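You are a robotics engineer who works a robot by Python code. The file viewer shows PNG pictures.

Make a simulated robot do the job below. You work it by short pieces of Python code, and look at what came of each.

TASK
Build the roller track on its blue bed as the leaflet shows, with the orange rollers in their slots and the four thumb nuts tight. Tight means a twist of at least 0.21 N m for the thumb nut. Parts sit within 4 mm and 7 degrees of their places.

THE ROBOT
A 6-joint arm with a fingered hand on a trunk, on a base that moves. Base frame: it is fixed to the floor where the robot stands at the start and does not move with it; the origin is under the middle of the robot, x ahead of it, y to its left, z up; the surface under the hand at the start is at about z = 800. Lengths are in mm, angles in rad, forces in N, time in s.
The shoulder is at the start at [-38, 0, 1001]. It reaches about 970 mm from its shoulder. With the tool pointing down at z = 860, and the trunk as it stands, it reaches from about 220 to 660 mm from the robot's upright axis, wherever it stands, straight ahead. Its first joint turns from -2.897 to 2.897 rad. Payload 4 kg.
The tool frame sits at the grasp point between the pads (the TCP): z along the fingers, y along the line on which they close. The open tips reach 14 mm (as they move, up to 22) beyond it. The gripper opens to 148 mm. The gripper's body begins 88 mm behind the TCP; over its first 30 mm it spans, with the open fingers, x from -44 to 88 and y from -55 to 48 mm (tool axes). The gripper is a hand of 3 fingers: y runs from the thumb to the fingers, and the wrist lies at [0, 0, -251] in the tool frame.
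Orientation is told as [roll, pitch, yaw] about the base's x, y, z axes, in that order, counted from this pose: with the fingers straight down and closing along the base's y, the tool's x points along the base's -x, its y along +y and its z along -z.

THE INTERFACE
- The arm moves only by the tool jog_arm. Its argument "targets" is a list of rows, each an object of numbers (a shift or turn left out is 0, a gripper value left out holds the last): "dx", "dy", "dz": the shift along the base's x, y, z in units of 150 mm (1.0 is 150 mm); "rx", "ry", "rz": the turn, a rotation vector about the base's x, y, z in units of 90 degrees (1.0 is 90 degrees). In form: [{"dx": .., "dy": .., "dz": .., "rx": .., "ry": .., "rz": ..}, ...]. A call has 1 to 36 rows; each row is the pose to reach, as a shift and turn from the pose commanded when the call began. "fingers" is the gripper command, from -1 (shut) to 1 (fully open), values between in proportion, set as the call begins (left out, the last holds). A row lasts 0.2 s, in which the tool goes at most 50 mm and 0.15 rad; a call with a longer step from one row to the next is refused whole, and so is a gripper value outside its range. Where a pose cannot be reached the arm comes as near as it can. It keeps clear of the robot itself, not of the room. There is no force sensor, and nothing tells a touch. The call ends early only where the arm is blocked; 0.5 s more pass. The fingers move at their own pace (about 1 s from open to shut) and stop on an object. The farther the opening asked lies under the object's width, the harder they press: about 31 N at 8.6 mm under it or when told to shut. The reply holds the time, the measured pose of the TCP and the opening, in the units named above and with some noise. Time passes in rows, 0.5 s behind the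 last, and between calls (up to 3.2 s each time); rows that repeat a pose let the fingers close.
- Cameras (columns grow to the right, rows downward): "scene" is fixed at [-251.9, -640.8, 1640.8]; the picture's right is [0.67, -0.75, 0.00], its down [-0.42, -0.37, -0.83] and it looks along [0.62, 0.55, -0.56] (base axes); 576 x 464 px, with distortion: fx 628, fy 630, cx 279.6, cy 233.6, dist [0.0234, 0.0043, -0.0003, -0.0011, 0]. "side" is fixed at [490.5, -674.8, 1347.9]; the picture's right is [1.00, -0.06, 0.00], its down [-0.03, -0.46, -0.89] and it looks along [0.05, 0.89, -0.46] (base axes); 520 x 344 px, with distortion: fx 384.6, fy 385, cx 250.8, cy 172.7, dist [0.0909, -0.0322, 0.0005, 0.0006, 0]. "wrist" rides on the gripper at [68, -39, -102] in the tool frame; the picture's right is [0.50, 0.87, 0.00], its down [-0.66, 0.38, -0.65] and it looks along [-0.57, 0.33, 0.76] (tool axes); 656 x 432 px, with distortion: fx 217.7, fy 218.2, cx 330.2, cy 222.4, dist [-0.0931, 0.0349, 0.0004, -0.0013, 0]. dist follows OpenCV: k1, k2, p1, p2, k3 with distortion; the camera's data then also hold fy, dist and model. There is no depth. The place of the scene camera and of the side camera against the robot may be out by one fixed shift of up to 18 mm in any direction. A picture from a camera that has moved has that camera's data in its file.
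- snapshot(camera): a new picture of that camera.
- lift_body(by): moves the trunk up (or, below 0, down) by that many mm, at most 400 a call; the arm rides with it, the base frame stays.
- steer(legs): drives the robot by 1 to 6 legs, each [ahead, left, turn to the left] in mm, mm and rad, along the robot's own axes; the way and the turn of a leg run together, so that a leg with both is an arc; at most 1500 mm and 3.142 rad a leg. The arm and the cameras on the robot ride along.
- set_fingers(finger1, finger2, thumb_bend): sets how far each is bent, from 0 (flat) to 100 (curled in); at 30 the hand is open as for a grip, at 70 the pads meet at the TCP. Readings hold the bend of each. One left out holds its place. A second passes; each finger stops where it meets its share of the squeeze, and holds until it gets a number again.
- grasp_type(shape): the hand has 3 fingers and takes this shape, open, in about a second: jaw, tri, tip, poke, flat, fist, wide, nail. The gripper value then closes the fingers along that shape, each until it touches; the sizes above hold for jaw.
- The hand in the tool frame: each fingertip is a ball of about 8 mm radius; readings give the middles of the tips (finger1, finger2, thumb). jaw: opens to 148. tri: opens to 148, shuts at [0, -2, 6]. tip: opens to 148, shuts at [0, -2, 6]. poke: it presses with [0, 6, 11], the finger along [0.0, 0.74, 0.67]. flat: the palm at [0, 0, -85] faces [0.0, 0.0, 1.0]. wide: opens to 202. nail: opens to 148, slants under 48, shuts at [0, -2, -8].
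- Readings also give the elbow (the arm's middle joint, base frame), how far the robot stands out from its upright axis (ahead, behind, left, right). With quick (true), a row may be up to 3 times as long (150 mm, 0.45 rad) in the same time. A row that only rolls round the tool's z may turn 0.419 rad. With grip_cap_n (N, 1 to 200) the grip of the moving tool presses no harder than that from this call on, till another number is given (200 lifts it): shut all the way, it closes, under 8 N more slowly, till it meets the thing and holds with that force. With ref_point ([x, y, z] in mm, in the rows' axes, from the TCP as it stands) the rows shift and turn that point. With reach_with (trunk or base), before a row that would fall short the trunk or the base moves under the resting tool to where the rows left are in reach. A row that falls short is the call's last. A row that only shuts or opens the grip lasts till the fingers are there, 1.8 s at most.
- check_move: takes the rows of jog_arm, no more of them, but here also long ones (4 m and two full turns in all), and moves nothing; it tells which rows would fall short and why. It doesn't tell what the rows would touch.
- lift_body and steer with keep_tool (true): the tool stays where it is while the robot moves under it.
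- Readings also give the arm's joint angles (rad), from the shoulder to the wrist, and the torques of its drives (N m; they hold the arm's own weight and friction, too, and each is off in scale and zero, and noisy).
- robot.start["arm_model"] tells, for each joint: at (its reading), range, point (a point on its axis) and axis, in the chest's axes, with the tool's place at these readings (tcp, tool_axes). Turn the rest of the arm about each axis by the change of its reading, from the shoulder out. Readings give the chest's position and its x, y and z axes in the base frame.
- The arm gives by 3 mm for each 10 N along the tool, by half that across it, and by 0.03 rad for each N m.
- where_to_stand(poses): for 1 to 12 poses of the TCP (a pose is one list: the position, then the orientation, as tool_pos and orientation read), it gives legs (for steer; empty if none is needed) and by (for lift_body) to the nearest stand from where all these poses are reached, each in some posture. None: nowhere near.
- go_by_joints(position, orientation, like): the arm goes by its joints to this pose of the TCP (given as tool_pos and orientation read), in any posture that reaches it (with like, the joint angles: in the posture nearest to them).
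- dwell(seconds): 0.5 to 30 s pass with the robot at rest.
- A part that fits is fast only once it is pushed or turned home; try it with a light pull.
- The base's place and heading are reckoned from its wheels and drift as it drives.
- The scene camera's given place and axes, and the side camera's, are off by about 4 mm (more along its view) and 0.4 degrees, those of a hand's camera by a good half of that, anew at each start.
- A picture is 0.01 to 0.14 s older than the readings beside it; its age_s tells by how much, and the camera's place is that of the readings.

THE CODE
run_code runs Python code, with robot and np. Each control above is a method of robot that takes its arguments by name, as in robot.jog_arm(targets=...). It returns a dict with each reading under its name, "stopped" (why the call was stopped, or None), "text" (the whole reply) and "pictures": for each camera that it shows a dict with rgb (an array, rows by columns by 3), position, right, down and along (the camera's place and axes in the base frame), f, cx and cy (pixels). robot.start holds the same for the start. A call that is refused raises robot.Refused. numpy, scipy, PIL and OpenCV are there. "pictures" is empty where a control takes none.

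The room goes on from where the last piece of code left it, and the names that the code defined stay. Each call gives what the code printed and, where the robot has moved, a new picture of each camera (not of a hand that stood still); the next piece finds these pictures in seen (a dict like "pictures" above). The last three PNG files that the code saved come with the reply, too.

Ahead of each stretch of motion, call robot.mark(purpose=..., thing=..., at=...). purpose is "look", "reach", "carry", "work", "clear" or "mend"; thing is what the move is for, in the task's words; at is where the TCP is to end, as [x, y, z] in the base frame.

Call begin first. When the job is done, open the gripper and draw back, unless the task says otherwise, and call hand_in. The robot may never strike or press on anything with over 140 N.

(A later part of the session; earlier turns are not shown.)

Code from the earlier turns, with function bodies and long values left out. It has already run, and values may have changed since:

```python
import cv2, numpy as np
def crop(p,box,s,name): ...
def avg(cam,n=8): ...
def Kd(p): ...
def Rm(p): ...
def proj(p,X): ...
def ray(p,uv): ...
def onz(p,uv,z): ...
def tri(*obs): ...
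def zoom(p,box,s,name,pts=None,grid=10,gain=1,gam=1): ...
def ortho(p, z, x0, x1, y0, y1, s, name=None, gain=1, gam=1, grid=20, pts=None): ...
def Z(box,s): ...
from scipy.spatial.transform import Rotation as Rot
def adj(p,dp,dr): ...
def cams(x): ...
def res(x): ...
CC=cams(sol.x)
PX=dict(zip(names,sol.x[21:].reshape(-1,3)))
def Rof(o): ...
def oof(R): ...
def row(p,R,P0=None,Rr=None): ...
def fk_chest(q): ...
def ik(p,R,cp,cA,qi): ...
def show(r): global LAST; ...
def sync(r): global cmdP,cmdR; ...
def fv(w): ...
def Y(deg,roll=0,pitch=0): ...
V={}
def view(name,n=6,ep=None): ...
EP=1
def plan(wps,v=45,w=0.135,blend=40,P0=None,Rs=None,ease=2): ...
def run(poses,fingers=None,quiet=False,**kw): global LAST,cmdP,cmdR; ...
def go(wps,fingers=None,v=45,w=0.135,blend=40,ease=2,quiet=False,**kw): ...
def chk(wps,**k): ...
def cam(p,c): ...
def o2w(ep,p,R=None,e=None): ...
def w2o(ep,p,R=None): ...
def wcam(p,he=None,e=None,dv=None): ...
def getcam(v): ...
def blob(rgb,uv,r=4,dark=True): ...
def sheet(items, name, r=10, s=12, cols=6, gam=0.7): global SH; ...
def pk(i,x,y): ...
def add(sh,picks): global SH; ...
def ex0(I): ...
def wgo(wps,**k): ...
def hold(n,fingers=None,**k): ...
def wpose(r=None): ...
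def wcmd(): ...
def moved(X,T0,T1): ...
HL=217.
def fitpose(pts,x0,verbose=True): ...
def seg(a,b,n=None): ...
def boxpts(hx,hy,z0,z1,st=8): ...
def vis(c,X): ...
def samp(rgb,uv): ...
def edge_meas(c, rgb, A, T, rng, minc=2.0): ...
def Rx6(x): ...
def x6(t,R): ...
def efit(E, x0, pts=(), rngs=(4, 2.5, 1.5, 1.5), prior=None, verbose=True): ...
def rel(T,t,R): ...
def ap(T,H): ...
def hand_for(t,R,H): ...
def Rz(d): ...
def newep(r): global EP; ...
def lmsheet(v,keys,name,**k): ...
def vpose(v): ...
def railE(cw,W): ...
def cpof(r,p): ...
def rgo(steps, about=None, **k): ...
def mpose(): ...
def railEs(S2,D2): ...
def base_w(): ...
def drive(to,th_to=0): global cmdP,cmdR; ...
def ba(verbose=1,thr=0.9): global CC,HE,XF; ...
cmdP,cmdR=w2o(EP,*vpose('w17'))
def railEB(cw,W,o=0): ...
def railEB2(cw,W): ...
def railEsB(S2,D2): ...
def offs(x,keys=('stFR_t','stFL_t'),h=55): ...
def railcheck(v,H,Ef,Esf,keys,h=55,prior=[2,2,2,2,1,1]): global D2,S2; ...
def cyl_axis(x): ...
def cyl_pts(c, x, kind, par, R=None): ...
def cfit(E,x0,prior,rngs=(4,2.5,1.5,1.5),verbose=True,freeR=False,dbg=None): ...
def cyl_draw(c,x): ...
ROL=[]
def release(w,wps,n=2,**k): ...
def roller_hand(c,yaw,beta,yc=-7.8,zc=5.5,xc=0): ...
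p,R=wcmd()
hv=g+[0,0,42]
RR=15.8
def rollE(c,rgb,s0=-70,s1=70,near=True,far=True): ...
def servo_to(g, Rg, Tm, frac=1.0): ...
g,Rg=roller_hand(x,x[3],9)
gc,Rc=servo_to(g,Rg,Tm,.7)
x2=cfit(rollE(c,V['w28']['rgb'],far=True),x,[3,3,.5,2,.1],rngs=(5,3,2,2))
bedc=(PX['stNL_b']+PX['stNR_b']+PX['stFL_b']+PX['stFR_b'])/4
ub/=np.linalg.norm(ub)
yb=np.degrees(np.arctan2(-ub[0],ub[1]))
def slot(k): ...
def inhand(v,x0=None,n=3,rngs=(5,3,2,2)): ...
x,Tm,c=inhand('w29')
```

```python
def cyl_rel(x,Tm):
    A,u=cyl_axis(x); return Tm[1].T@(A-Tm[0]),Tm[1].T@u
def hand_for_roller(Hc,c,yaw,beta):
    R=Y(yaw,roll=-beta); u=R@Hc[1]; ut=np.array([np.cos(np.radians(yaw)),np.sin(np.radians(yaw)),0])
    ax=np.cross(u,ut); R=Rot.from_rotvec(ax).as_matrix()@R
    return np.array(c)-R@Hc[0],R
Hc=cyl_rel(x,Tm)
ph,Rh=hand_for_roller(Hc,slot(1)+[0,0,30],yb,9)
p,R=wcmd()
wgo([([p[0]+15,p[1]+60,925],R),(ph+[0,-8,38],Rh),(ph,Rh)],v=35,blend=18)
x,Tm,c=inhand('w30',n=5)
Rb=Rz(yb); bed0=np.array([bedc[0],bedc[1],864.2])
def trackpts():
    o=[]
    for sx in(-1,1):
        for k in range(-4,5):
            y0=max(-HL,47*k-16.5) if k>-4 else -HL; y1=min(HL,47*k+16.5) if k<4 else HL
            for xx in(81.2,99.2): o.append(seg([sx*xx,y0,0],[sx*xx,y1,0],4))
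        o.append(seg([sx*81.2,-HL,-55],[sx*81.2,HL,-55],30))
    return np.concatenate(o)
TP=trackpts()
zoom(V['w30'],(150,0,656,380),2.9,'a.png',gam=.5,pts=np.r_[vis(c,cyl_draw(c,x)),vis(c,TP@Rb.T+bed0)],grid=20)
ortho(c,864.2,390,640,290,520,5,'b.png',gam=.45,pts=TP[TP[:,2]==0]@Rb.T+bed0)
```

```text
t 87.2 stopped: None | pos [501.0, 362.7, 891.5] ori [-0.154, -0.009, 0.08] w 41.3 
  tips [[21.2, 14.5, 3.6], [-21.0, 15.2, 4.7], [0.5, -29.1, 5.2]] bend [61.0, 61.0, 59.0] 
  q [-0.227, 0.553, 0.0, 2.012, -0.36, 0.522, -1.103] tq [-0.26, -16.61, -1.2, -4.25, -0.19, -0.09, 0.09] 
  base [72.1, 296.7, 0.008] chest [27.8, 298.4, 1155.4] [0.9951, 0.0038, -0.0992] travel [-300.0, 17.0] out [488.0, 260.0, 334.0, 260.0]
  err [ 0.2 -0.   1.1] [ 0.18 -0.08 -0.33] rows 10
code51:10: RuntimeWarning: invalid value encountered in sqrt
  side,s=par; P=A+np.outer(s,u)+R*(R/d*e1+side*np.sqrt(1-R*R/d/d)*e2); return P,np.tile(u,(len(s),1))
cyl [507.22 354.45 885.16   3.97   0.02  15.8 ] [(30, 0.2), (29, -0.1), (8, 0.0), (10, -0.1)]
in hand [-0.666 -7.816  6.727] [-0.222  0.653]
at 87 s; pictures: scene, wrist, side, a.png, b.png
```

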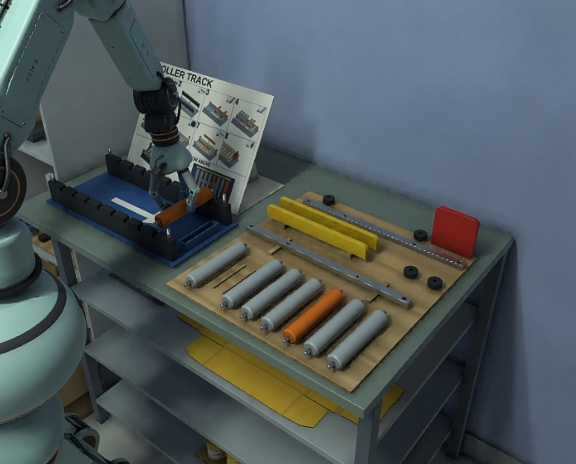

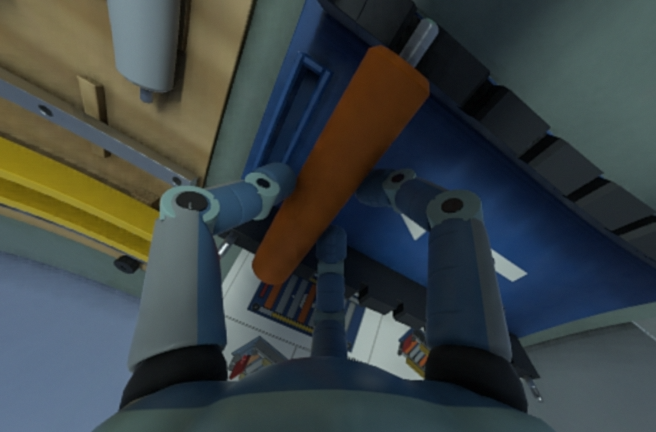

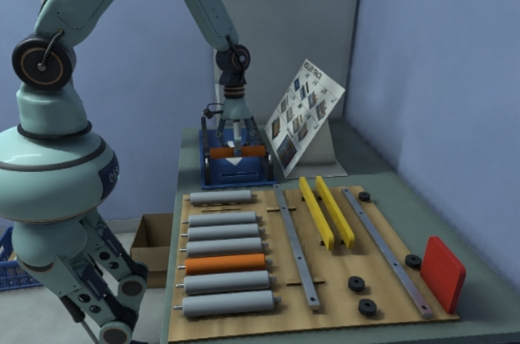

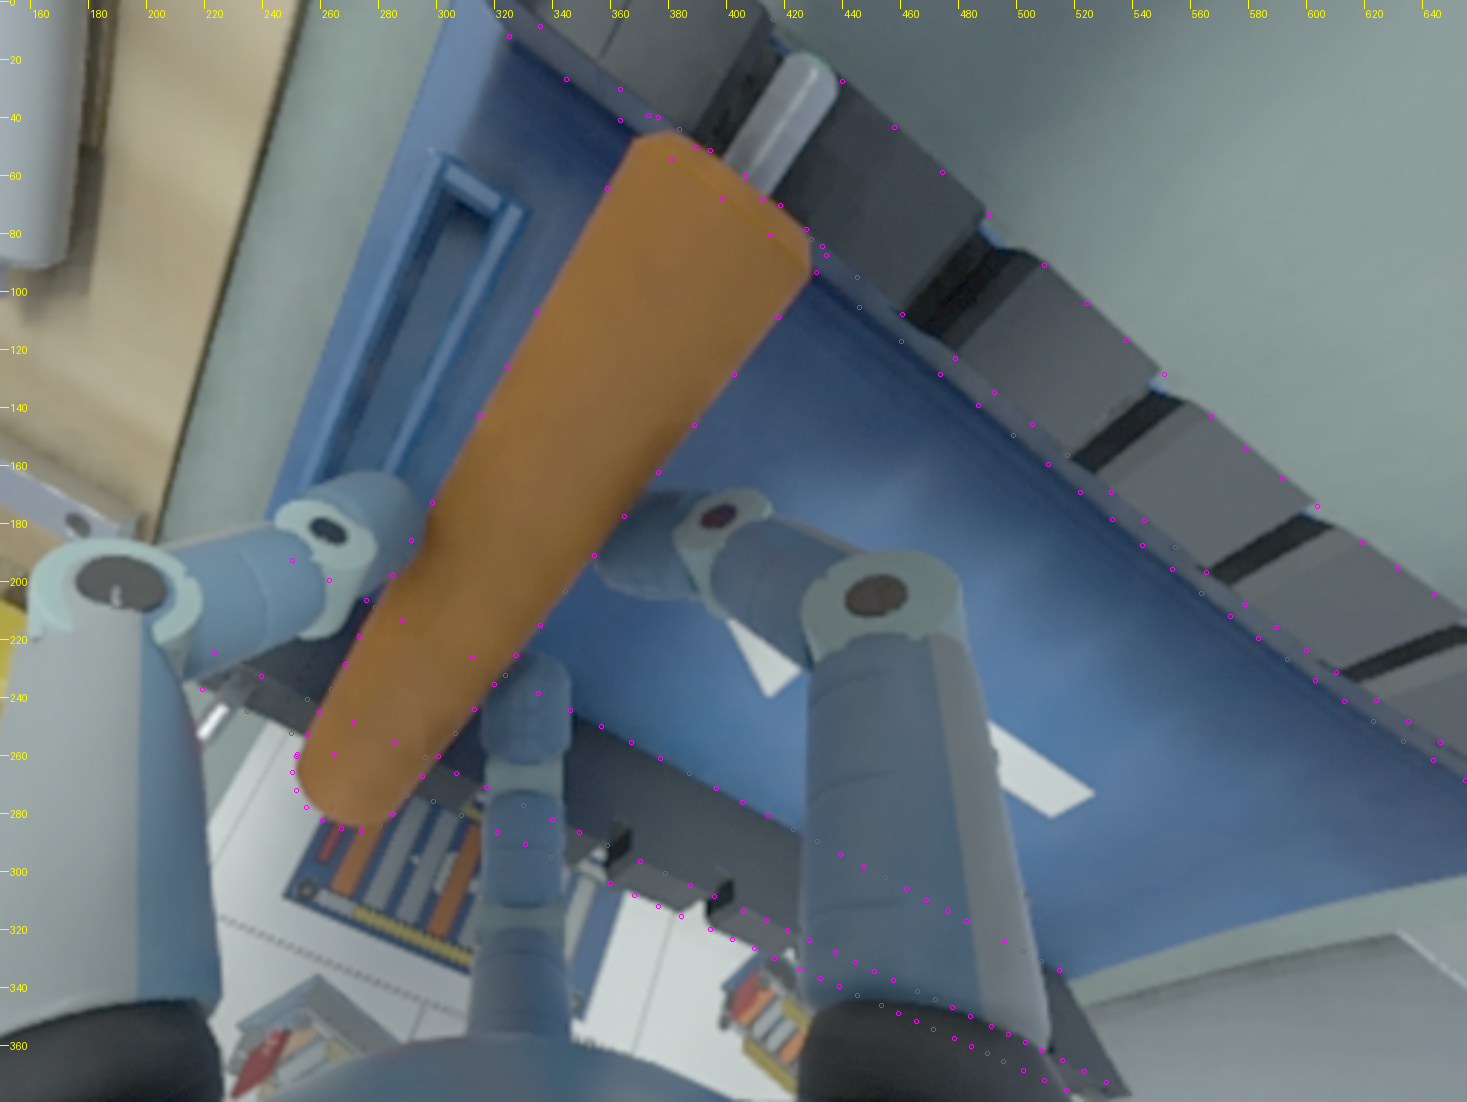

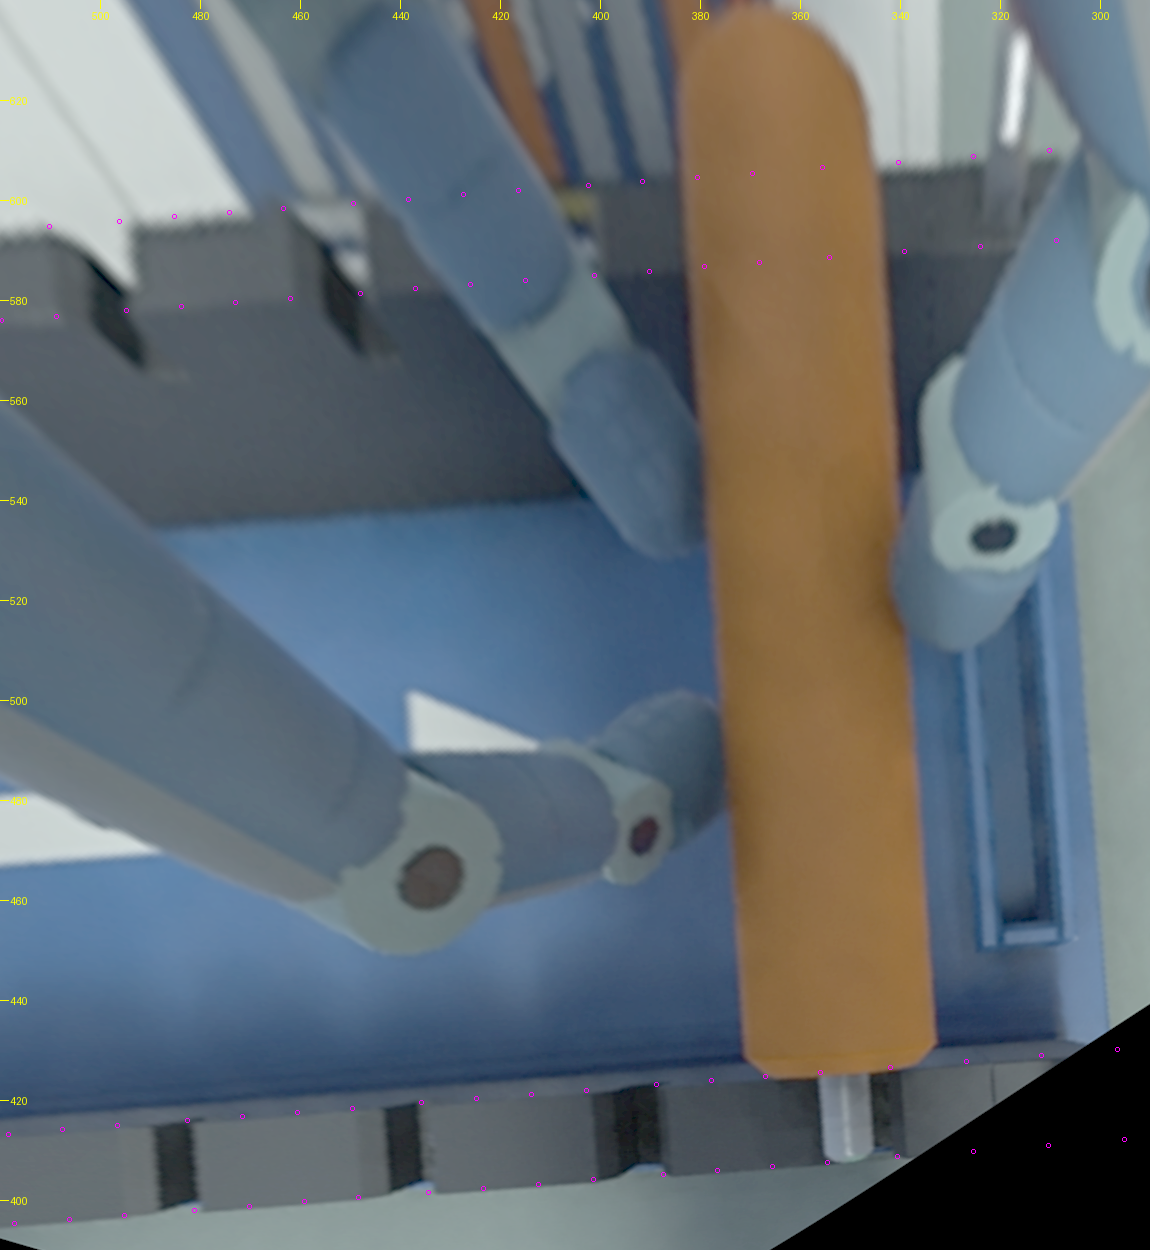

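```python
MASK={}
_edge_meas0=edge_meas
def edge_meas(c,rgb,A,T,rng,minc=2.0):
    uv,n,ok=_edge_meas0(c,rgb,A,T,rng,minc)
    d=A-c['position']; ok&=(d@c['along'])>0.42*np.linalg.norm(d,axis=1)
    m=MASK.get(id(rgb))
    if m is not None:
        u=np.nan_to_num(proj(c,A)); ii=np.clip(u[:,1],0,m.shape[0]-1).astype(int); jj=np.clip(u[:,0],0,m.shape[1]-1).astype(int); ok&=m[ii,jj]==0
    return uv,n,ok
def handmask(extra=(),grow=0):
    m=np.zeros((432,656),np.uint8)
    for P in([(148,180),(235,168),(275,156),(300,170),(298,205),(265,225),(218,240),(230,350),(230,432),(110,432),(120,350)],[(309,220),(352,220),(352,432),(306,432)],[(352,163),(425,156),(500,185),(520,350),(532,432),(421,432),(421,230),(352,212)],[(90,432),(130,385),(230,372),(290,352),(370,352),(430,372),(520,395),(560,432)]):
        cv2.fillPoly(m,[np.array(P,np.int32)],1)
    for P in extra: cv2.fillConvexPoly(m,cv2.convexHull(np.array(P,np.int32)),1)
    return cv2.dilate(m,np.ones((5+grow,5+grow),np.uint8))
def trackE(c,rgb,k0,far=True):
    E=[]; yc=(Rb.T@(c['position']-bed0))[1]
    for k in range(-4,5):
        if abs(47*k-yc)>230: continue
        y0=47*k-14 if k>-4 else -195; y1=47*k+14 if k<4 else 195
        E.append((c,rgb,[-99.2,y0,0],[-99.2,y1,0]))
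        if far: E.append((c,rgb,[99.2,y0,0],[99.2,y1,0],.5))
    for k in range(-4,4):
        ys=47*k+23.5
        if 45<ys-yc<200: E.append((c,rgb,[-97,ys-7,0],[-83.5,ys-7,0])) if ys-yc>110 else E.append((c,rgb,[-97,ys-4.5,-3],[-83.5,ys-4.5,-3]))
    return E
def trackfit(v,occl,extraE=(),verbose=True):
    c=getcam(v); rgb=V[v]['rgb'].copy(); MASK[id(rgb)]=handmask(occl)
    E=trackE(c,rgb,0)+[(c,rgb)+tuple(e) for e in extraE]
    x=efit(E,np.r_[bed0,0,0,yb],prior=[2,2,1,.15,.15,.3],rngs=(3,2,1.5,1.5),verbose=verbose); del MASK[id(rgb)]
    return x
def hull_cyl(c,x):
    A,u=cyl_axis(x); e1=np.cross(u,[0,0,1]);e1/=np.linalg.norm(e1);e2=np.cross(u,e1); an=np.linspace(0,6.28,16)
    ring=lambda s,r:A+s*u+r*(np.outer(np.cos(an),e1)+np.outer(np.sin(an),e2))
    return [vis(c,np.r_[ring(-79,16),ring(0,16),ring(79,16)]),vis(c,np.r_[ring(-96,4.5),ring(-79,4.5),ring(96,4.5)])]
xt=trackfit('w30',hull_cyl(c,x),[([81.2,-60,-54.6],[81.2,20,-54.6]),([81.2,20,-54.6],[81.2,120,-54.6])])
def roller_off(x,xt,k):
    A,u=cyl_axis(x); R=Rx6(xt); o=R.T@(A-xt[:3])-[0,47*(k-4.5),-9]; uu=R.T@u
    print('offset from slot',np.round(o,1),'yaw %.2f pitch %.2f'%(np.degrees(uu[1]),np.degrees(uu[2]))); return o,np.degrees(uu[1]),np.degrees(uu[2])
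o,dy,dp=roller_off(x,xt,1)
Q=np.concatenate([seg(e[2],e[3],4) for e in trackE(c,None,0)])
zoom(V['w30'],(330,0,656,280),4.4,'a.png',gam=.5,pts=vis(c,Q@Rx6(xt).T+xt[:3]),grid=20)
```

```text
pose [494.26 517.65 864.52   0.08   0.03   4.34] sd [0.06 0.14 0.11 0.07 0.1  0.03]
 edges [0, (4, 0.5), (18, 0.0), (4, -1.0), (15, -0.0), 0, (13, 0.0), (6, 0.2), (12, 0.0), (6, 0.1), 0, 0, (11, -0.1), (10, 0.8), (11, -0.1), (17, -0.0), 0]
offset from slot [ 0.6  0.8 29.7] yaw -0.37 pitch 0.10
at 87 s; pictures: a.png
```

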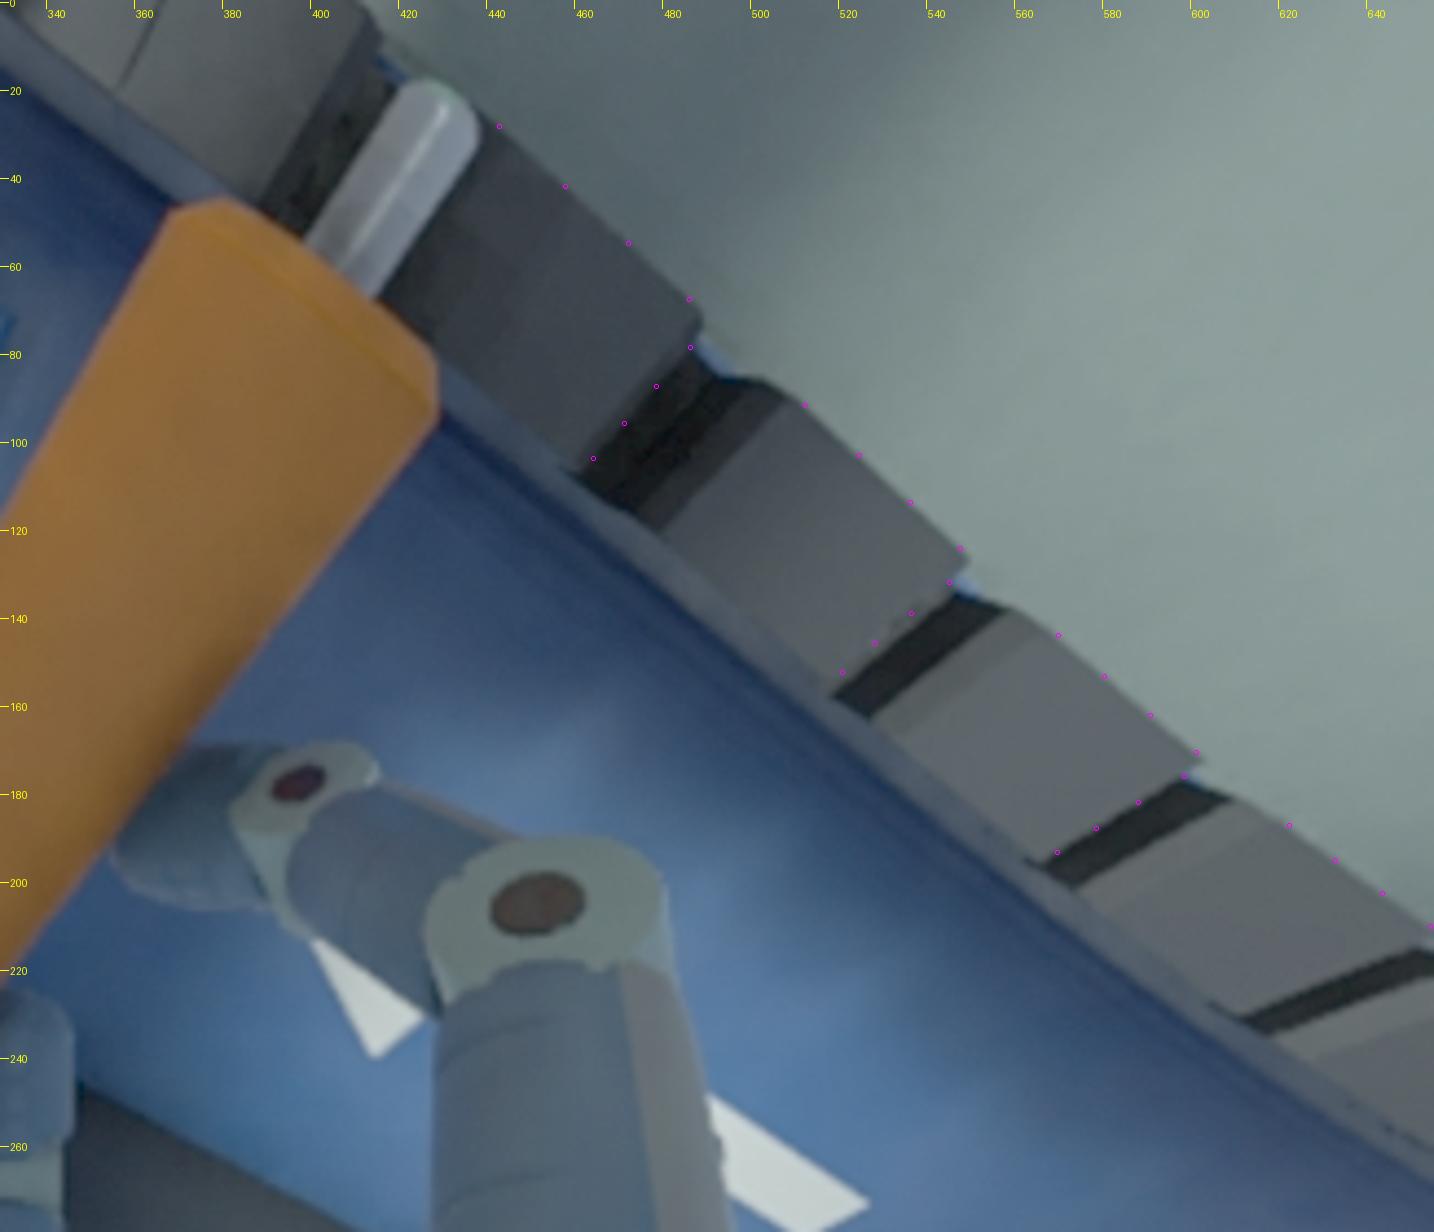

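```python
def lower_roller(x,o,dy,dp,h=0.5,v=10):
    d=-Rb@np.array([o[0],o[1],0]); rv=Rb@np.array([0,dp,-dy])
    return rgo([(d+[0,0,-min(5,o[2]-h)],rv),(d+[0,0,-(o[2]-h)],rv)],about=x[:3],v=v,blend=3)
lower_roller(x,o,dy,dp)
x,Tm,c=inhand('w31')
xt=trackfit('w31',hull_cyl(c,x),[([81.2,-60,-54.6],[81.2,20,-54.6])])
o,dy,dp=roller_off(x,xt,1)
zoom(V['w31'],(200,0,656,330),3.1,'a.png',gam=.5,grid=20)
```

```text
t 88.7 stopped: None | pos [499.5, 360.3, 861.9] ori [-0.156, -0.009, 0.09] w 41.1 
  tips [[20.8, 15.6, 5.2], [-21.9, 14.5, 5.3], [-0.1, -29.8, 6.5]] bend [60.0, 60.0, 59.0] 
  q [-0.223, 0.616, 0.0, 2.014, -0.407, 0.459, -1.065] tq [-0.23, -14.87, -1.31, -3.02, -0.29, 0.17, 0.16] 
  base [72.1, 296.7, 0.008] chest [27.8, 298.4, 1155.5] [0.9951, 0.0038, -0.0992] travel [-300.0, 17.0] out [486.0, 260.0, 334.0, 260.0]
  err [-0.8 -1.6  0.7] [ 0.08 -0.19 -0.13] rows 5
cyl [505.78 354.52 857.1    4.35  -0.42  15.8 ] [(30, 0.1), (29, -0.1), (8, -0.0), (10, -0.1)]
in hand [-1.081 -7.788  6.175] [-0.233  1.112]
pose [493.75 519.34 864.38   0.14  -0.03   4.29] sd [0.06 0.11 0.07 0.05 0.06 0.02]
 edges [0, (8, 0.2), (24, -0.0), (9, 0.0), (19, -0.0), 0, (11, 0.0), (8, -0.0), 0, (7, 0.0), 0, 0, (14, -0.1), (13, 0.3), (13, -0.1), (16, -0.0)]
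offset from slot [-0.3 -0.8  1.6] yaw 0.06 pitch -0.29
at 89 s; pictures: scene, wrist, side, a.png
```

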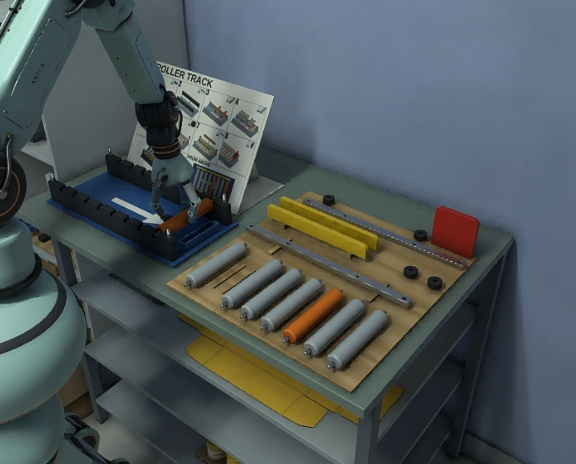

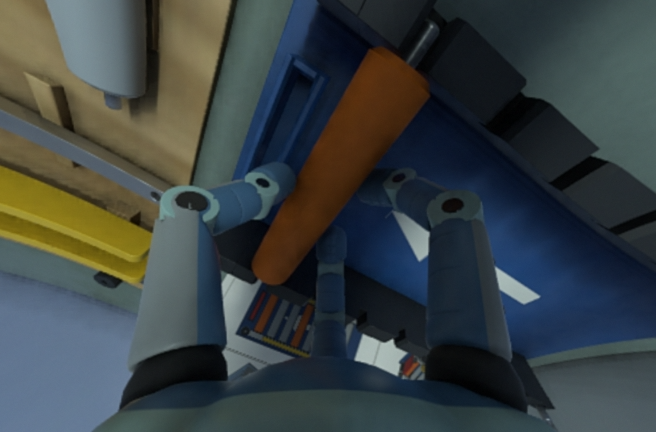

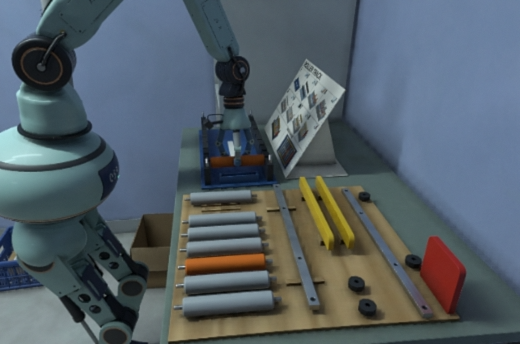

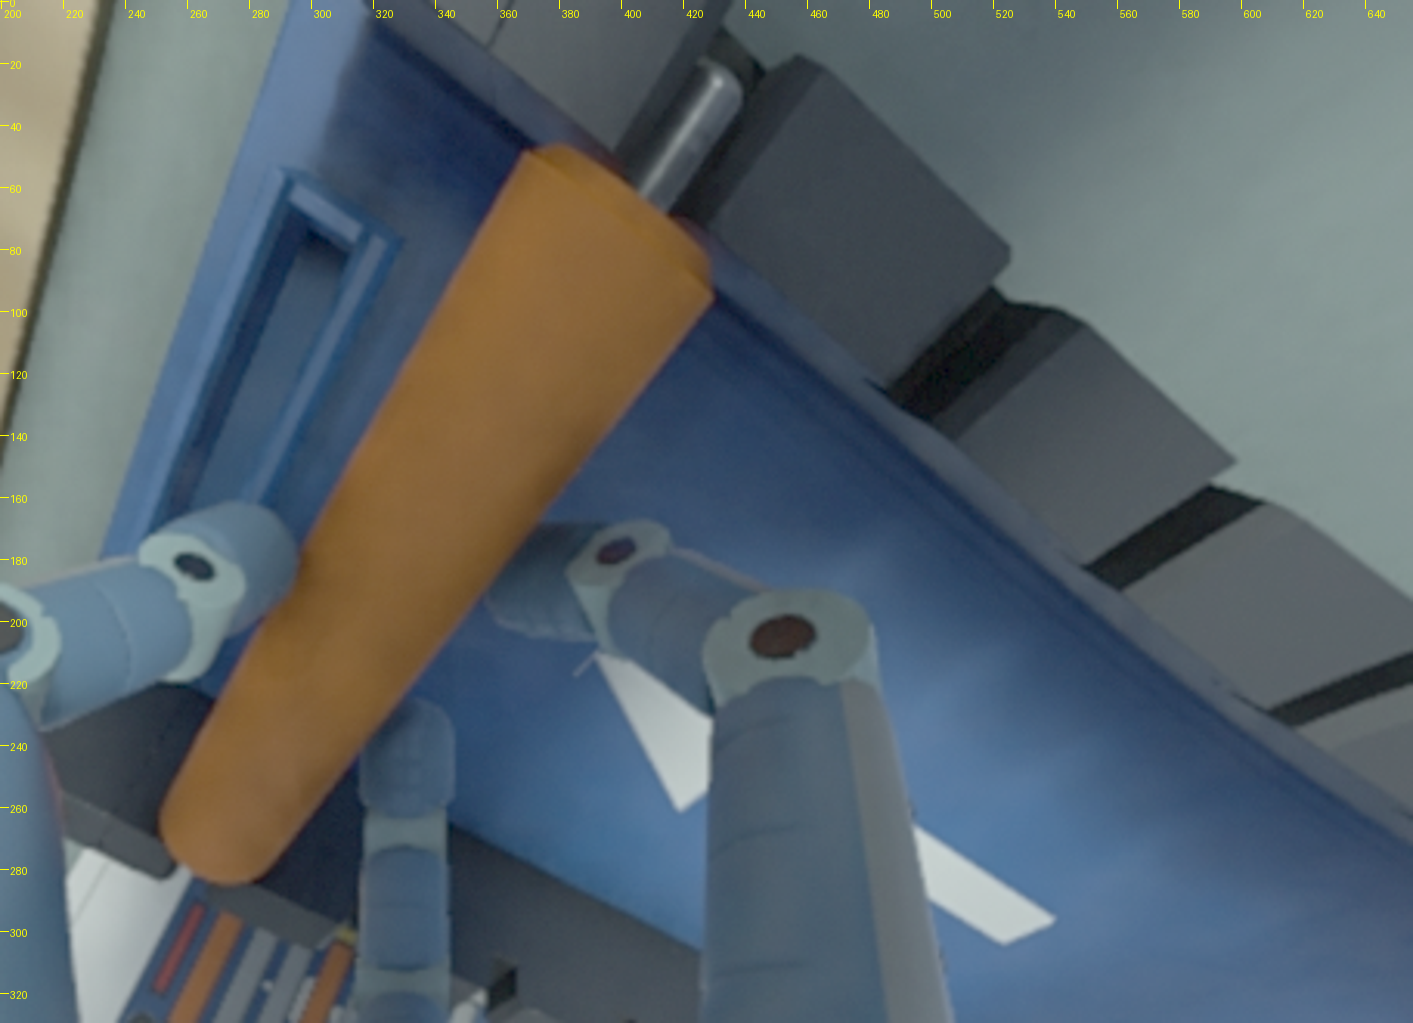

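```python
SEAT=7.5
def slot(k):
    q=bedc+ub*(47*(k-4.5)); q[2]=864.3-SEAT; return q
def roller_off(x,xt,k):
    A,u=cyl_axis(x); R=Rx6(xt); o=R.T@(A-xt[:3])-[0,47*(k-4.5),-SEAT]; uu=R.T@u
    print('offset from slot',np.round(o,1),'yaw %.2f pitch %.2f'%(np.degrees(uu[1]),np.degrees(uu[2]))); return o,np.degrees(uu[1]),np.degrees(uu[2])
def to_roller(i,beta,name,w=50,ytrav=None):
    g,Rg=roller_hand(np.r_[ROL[i][:2],825],2.6,beta); hv=g+[0,0,42]; p,R=wcmd()
    robot.mark(purpose='clear',thing=name,at=list(p+[0,0,45]))
    up=p+[0,0,48]; mid=np.array([hv[0]+6,min(hv[1]+55,290),903])
    wp=[(up,R)]+([([up[0]-5,300,912],R)] if p[1]>400 else [])+[(mid,Rg),(hv,Rg)]
    ps=plan([w2o(EP,*q) for q in wp],v=42,blend=18)
    robot.mark(purpose='reach',thing=name,at=list(g))
    run([(cmdP.copy(),cmdR.copy())]*2+ps,w)
def see_roller(i,v,name='a.png'):
    view(v,3); c=getcam(v); Tm=vpose(v)
    x=cfit(rollE(c,V[v]['rgb']),np.r_[ROL[i][:2],825,ROL[i][3],0],[3,3,.5,2,.1],rngs=(5,3,2,2))
    print('moved',np.round(x[:2]-ROL[i][:2],1))
    zoom(V[v],(150,0,520,330),2.6,name,gam=.6,pts=vis(c,cyl_draw(c,x)),grid=0)
    return x,Tm
to_roller(5,9,'second orange roller')
x,Tm=see_roller(5,'w32')
S2=avg('scene',3);D2=avg('side',3)
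xs_=np.r_[slot(1),yb,0]
zoom(S2,(130,180,250,270),9,'b.png',gam=.6,pts=vis(CC['s'],cyl_draw(CC['s'],xs_)))
```

```text
t 93.0 stopped: None | pos [468.8, -52.7, 870.4] ori [-0.154, -0.002, 0.048] w 48.4 
  tips [[28.7, 17.5, 6.3], [-29.4, 16.3, 6.2], [-0.4, -33.1, 5.9]] bend [56.0, 56.0, 57.0] 
  q [0.653, 0.719, 0.0, 1.765, -0.129, 0.483, -2.152] tq [0.6, -18.59, -1.26, -4.58, -0.3, -0.25, 0.16] 
  base [72.1, 296.7, 0.008] chest [27.8, 298.3, 1155.4] [0.9951, 0.0038, -0.0992] travel [-300.0, 17.0] out [459.0, 260.0, 334.0, 418.0]
  err [-0.2  1.  -0.8] [ 0.18 -0.11 -0.23] rows 16
cyl [471.2  -60.13 823.28   2.34   1.63  15.8 ] [(30, -0.1), (30, 0.3), (8, 0.0), (10, 0.0)]
moved [-0.3  1. ]
at 93 s; pictures: scene, wrist, side, a.png, b.png
```

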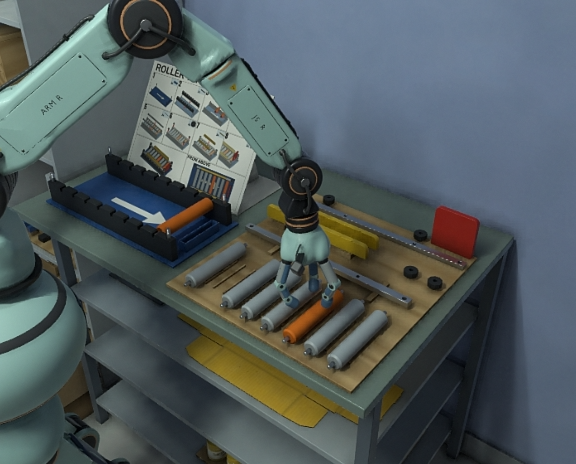

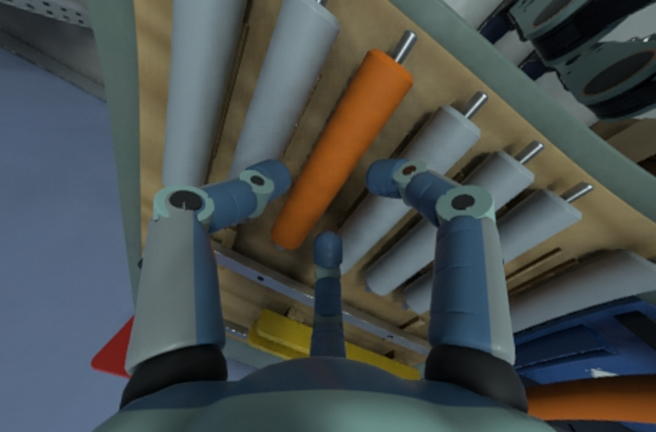

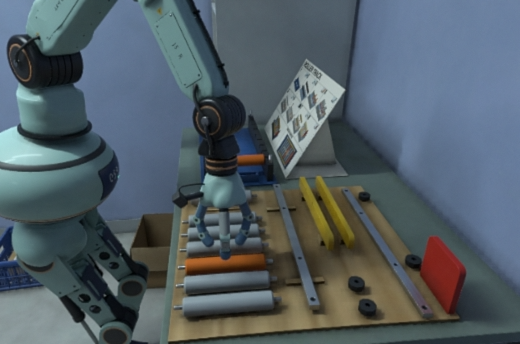

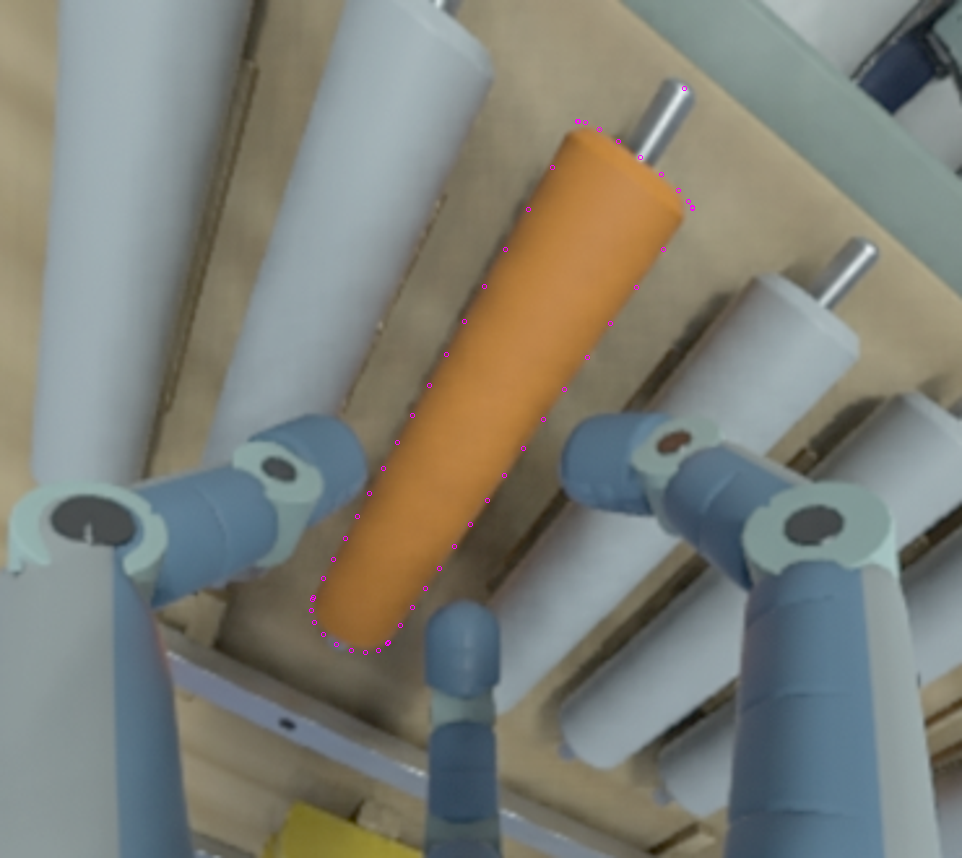

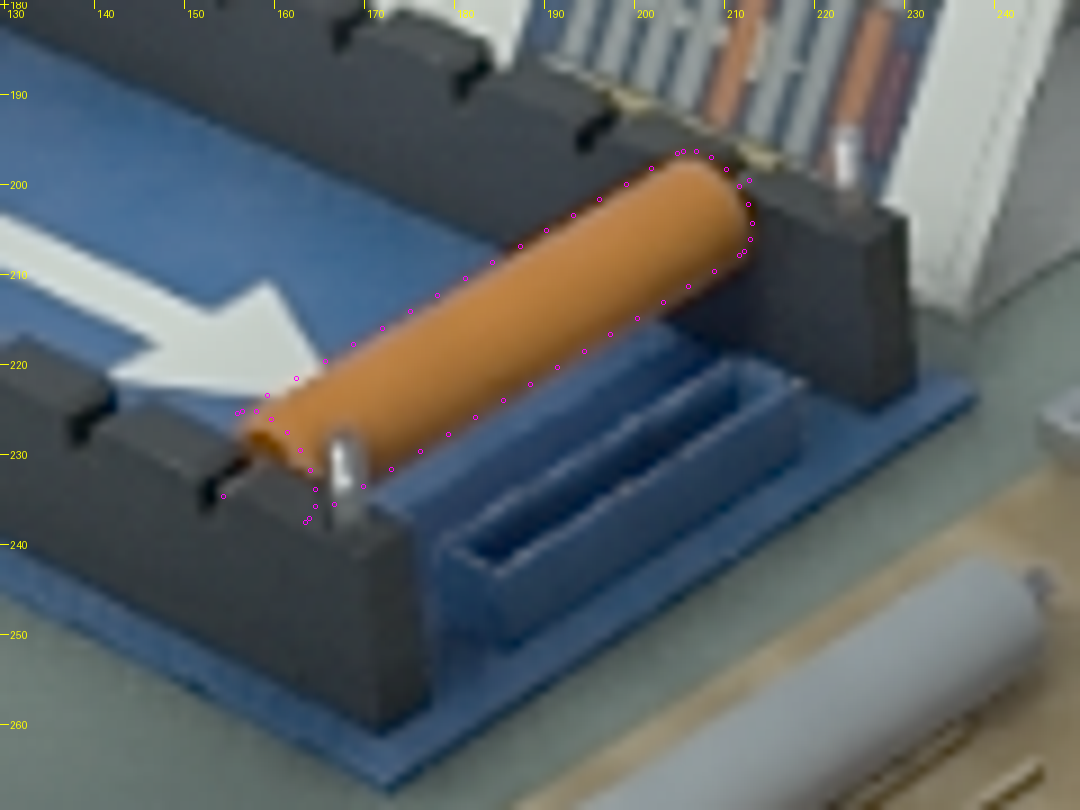

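```python
def chroma(rgb,kind):
    f=rgb.astype(np.float32)+8; 
    g=np.log(f[...,0]/f[...,2])*100
    return np.dstack([g,g*0,g*0])
def rimg(rgb,orange=None):
    # colour edge plus a little brightness
    f=rgb.astype(np.float32)+8; g=np.log(f[...,0]/f[...,2])*100; l=np.log(f.mean(2))*30
    return np.dstack([g,l,g*0])
c=getcam('w32')
for img in(chroma(V['w32']['rgb'],0),rimg(V['w32']['rgb'])):
    x=cfit(rollE(c,img),np.r_[ROL[5][:2],825,2.6,0],[3,3,1,2,.02],rngs=(3,2,1.5,1.5))
c7=getcam('w27'); cfit(rollE(c7,rimg(V['w27']['rgb'])),np.r_[ROL[1][:2],825,2.6,0],[3,3,1,2,.02],rngs=(3,2,1.5,1.5))
zoom(V['w32'],(240,10,440,270),5,'a.png',gam=.6,pts=vis(c,cyl_draw(c,x)),grid=0)
```

```text
cyl [471.47 -60.45 824.92   2.78   0.    15.8 ] [(27, -0.1), (30, 0.1), (8, -0.1), (10, 0.1)]
cyl [471.47 -60.45 824.89   2.77   0.    15.8 ] [(28, -0.1), (30, 0.1), (8, -0.1), (10, 0.1)]
cyl [461.34 147.22 824.15   2.65   0.    15.8 ] [(30, -0.2), (30, 0.2), (8, -0.1), (10, 0.4)]
at 93 s; pictures: a.png
```

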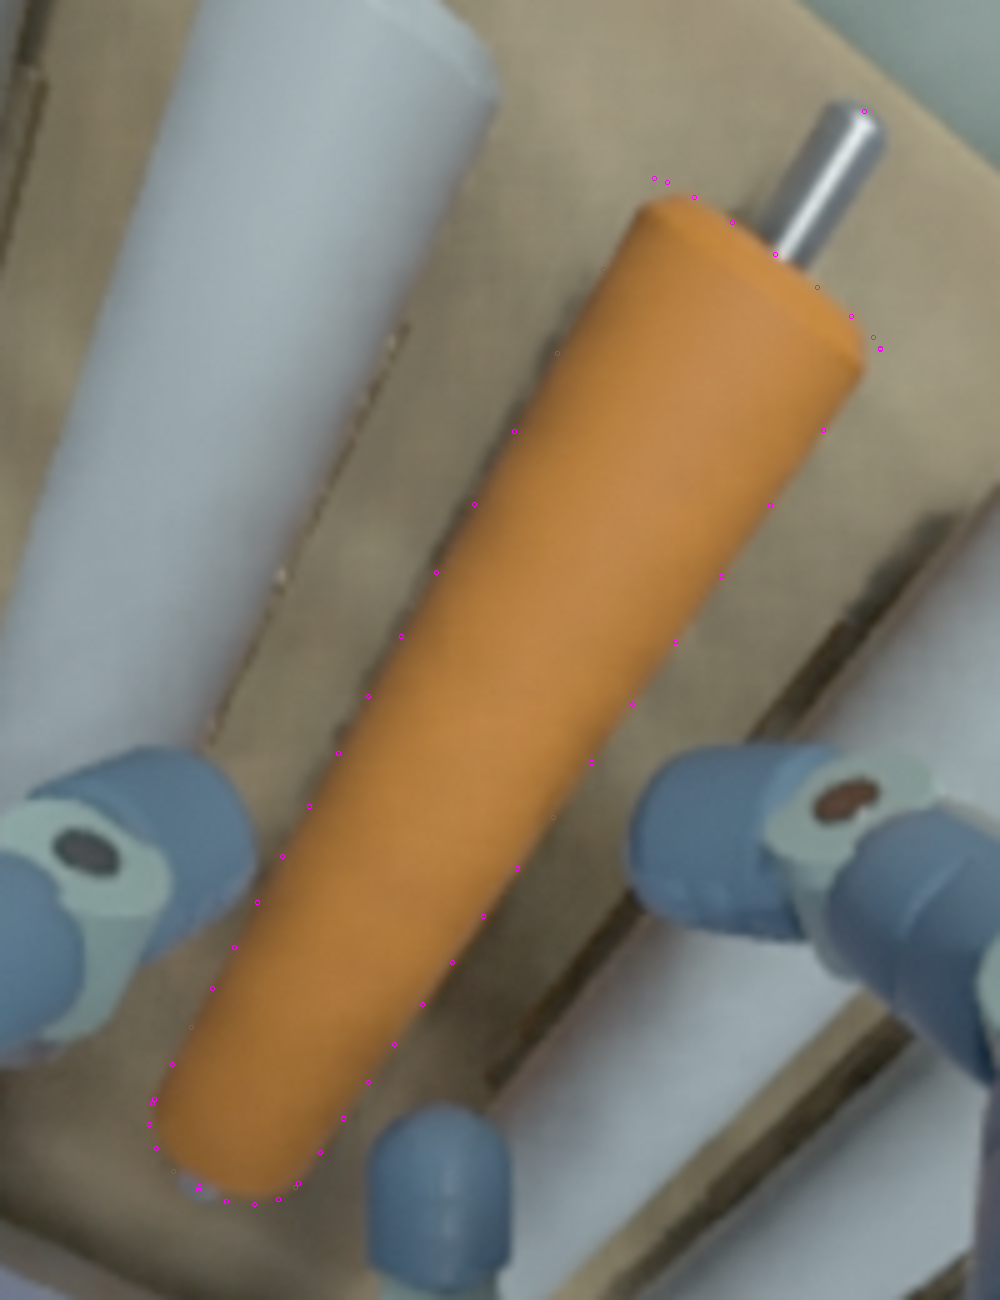

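```python
def pick_roller(x,Tm,beta):
    g,Rg=roller_hand(np.r_[x[:2],825],x[3],beta); gc,Rc=servo_to(g,Rg,Tm,.7)
    wgo([(gc+[0,0,22],Rc),(gc,Rc)],v=16,blend=5,quiet=True)
    r=hold(3,fingers=40); t=np.array(r['fingertips'])
    ok=36<r['gripper_width']<45 and 42<(t[0,1]+t[1,1])/2-t[2,1]<48.5
    print('grip ok' if ok else 'GRIP ODD'); return ok
def carry_roller(k,beta,name,h=30):
    Hc=(np.array([-0.7,-7.8,6.4]),np.array([-1.,0,0.008]))
    ph,Rh=hand_for_roller(Hc,slot(k)+[0,0,h],yb,beta); p,R=wcmd()
    robot.mark(purpose='carry',thing=name,at=list(ph-[0,0,h]))
    wp=[(p+[0,0,40],R),([p[0]+12,min(p[1]+70,262),922],R),([ph[0]+(2 if k>1 else 0),ph[1]-25,925],Rh),(ph,Rh)]
    wgo(wp,v=40,blend=20)
def inhand(v,x0=None,n=3,rngs=(5,3,2,2),img=None):
    view(v,n); c=getcam(v); Tm=vpose(v)
    if x0 is None:
        A=Tm[0]+Tm[1]@[-0.7,-7.8,6.4]; u=-Tm[1][:,0]
        x0=np.r_[A,np.degrees(np.arctan2(u[1],u[0])),np.degrees(np.arcsin(u[2]))]
    x=cfit(rollE(c,V[v]['rgb'] if img is None else img(V[v]['rgb'])),x0,[2,2,2,2,2],rngs=rngs); A,u=cyl_axis(x)
    print('in hand',Tm[1].T@(A-Tm[0]),np.degrees(Tm[1].T@u)[1:])
    return x,Tm,c
PLACED=[1]
def over_slot(v,k,img=None):
    x,Tm,c=inhand(v,n=4,img=img)
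    occ=hull_cyl(c,x)
    for j in PLACED: occ+=[q for q in hull_cyl(c,np.r_[slot(j),yb,0])[:1] if len(q)>2]
    y0=47*(k-4.5)
    xt=trackfit(v,occ,[([81.2,min(y0+100,130),-54.6],[81.2,min(y0+190,210),-54.6])])
    o,dy,dp=roller_off(x,xt,k)
    zoom(V[v],(150,0,656,380),2.6,'a.png',gam=.5,pts=np.r_[vis(c,cyl_draw(c,x)),vis(c,TP@Rx6(xt).T+xt[:3])],grid=0)
    return x,o,dy,dp
if pick_roller(x,Tm,9):
    carry_roller(4,5,'second orange roller')
    x,o,dy,dp=over_slot('w33',4,rimg)
```

```text
err [-1.8 -0.6  1.4] [ 0.27  0.06 -0.03] rows 5
t 95.7 stopped: None | pos [467.7, -53.3, 829.7] ori [-0.156, 0.0, 0.056] w 38.7 
  tips [[12.5, 13.6, 2.6], [-10.6, 13.6, 2.0], [-0.6, -29.2, 5.8]] bend [66.0, 67.0, 58.0] 
  q [0.651, 0.803, 0.0, 1.754, -0.152, 0.408, -2.133] tq [1.52, -18.95, -1.25, -4.69, -0.39, -0.4, 0.16] 
  base [72.1, 296.7, 0.008] chest [27.7, 298.5, 1155.4] [0.9951, 0.0039, -0.0991] travel [-300.0, 17.0] out [451.0, 260.0, 334.0, 417.0]
  err [-0.9  0.2  0.1] [ 0.15  0.06 -0.03] rows 3
grip ok
t 99.7 stopped: None | pos [488.2, 503.9, 892.7] ori [-0.09, -0.009, 0.085] w 41.4 
  tips [[23.6, 13.7, 5.5], [-24.9, 13.7, 5.5], [-0.2, -27.5, 6.2]] bend [59.0, 59.0, 59.0] 
  q [-0.487, 0.609, 0.0, 1.89, -0.236, 0.597, -0.965] tq [-1.61, -17.23, -1.17, -4.46, -0.09, -0.08, 0.12] 
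  base [72.1, 296.7, 0.008] chest [27.9, 298.4, 1155.4] [0.9951, 0.0038, -0.0993] travel [-300.0, 17.0] out [478.0, 260.0, 334.0, 260.0]
  err [-1.   1.   0.2] [-0.15 -0.07  0.12] rows 18
cyl [496.35 494.98 886.45   5.97  -0.24  15.8 ] [(14, -0.1), (17, 0.1), (7, -0.1), (5, 0.1)]
in hand [-1.477 -9.56   6.254] [1.612 0.632]
pose [493.08 521.93 863.24  -0.7   -0.01   4.32] sd [0.14 0.45 0.22 0.15 0.04 0.02]
 edges [0, (10, 0.1), 0, (6, 0.0), 0, 0, 0, (2, -0.8), (18, 0.0), (3, -0.1), (14, 0.0), 0, (11, 0.0), (7, -0.1), (10, -0.0), (6, -0.2), (1, 1.0), (8, 0.0), (8, -0.1), (19, 0.0)]
offset from slot [ 1.5 -3.6 30.7] yaw 1.65 pitch -0.94
at 100 s; pictures: scene, wrist, side, a.png
```

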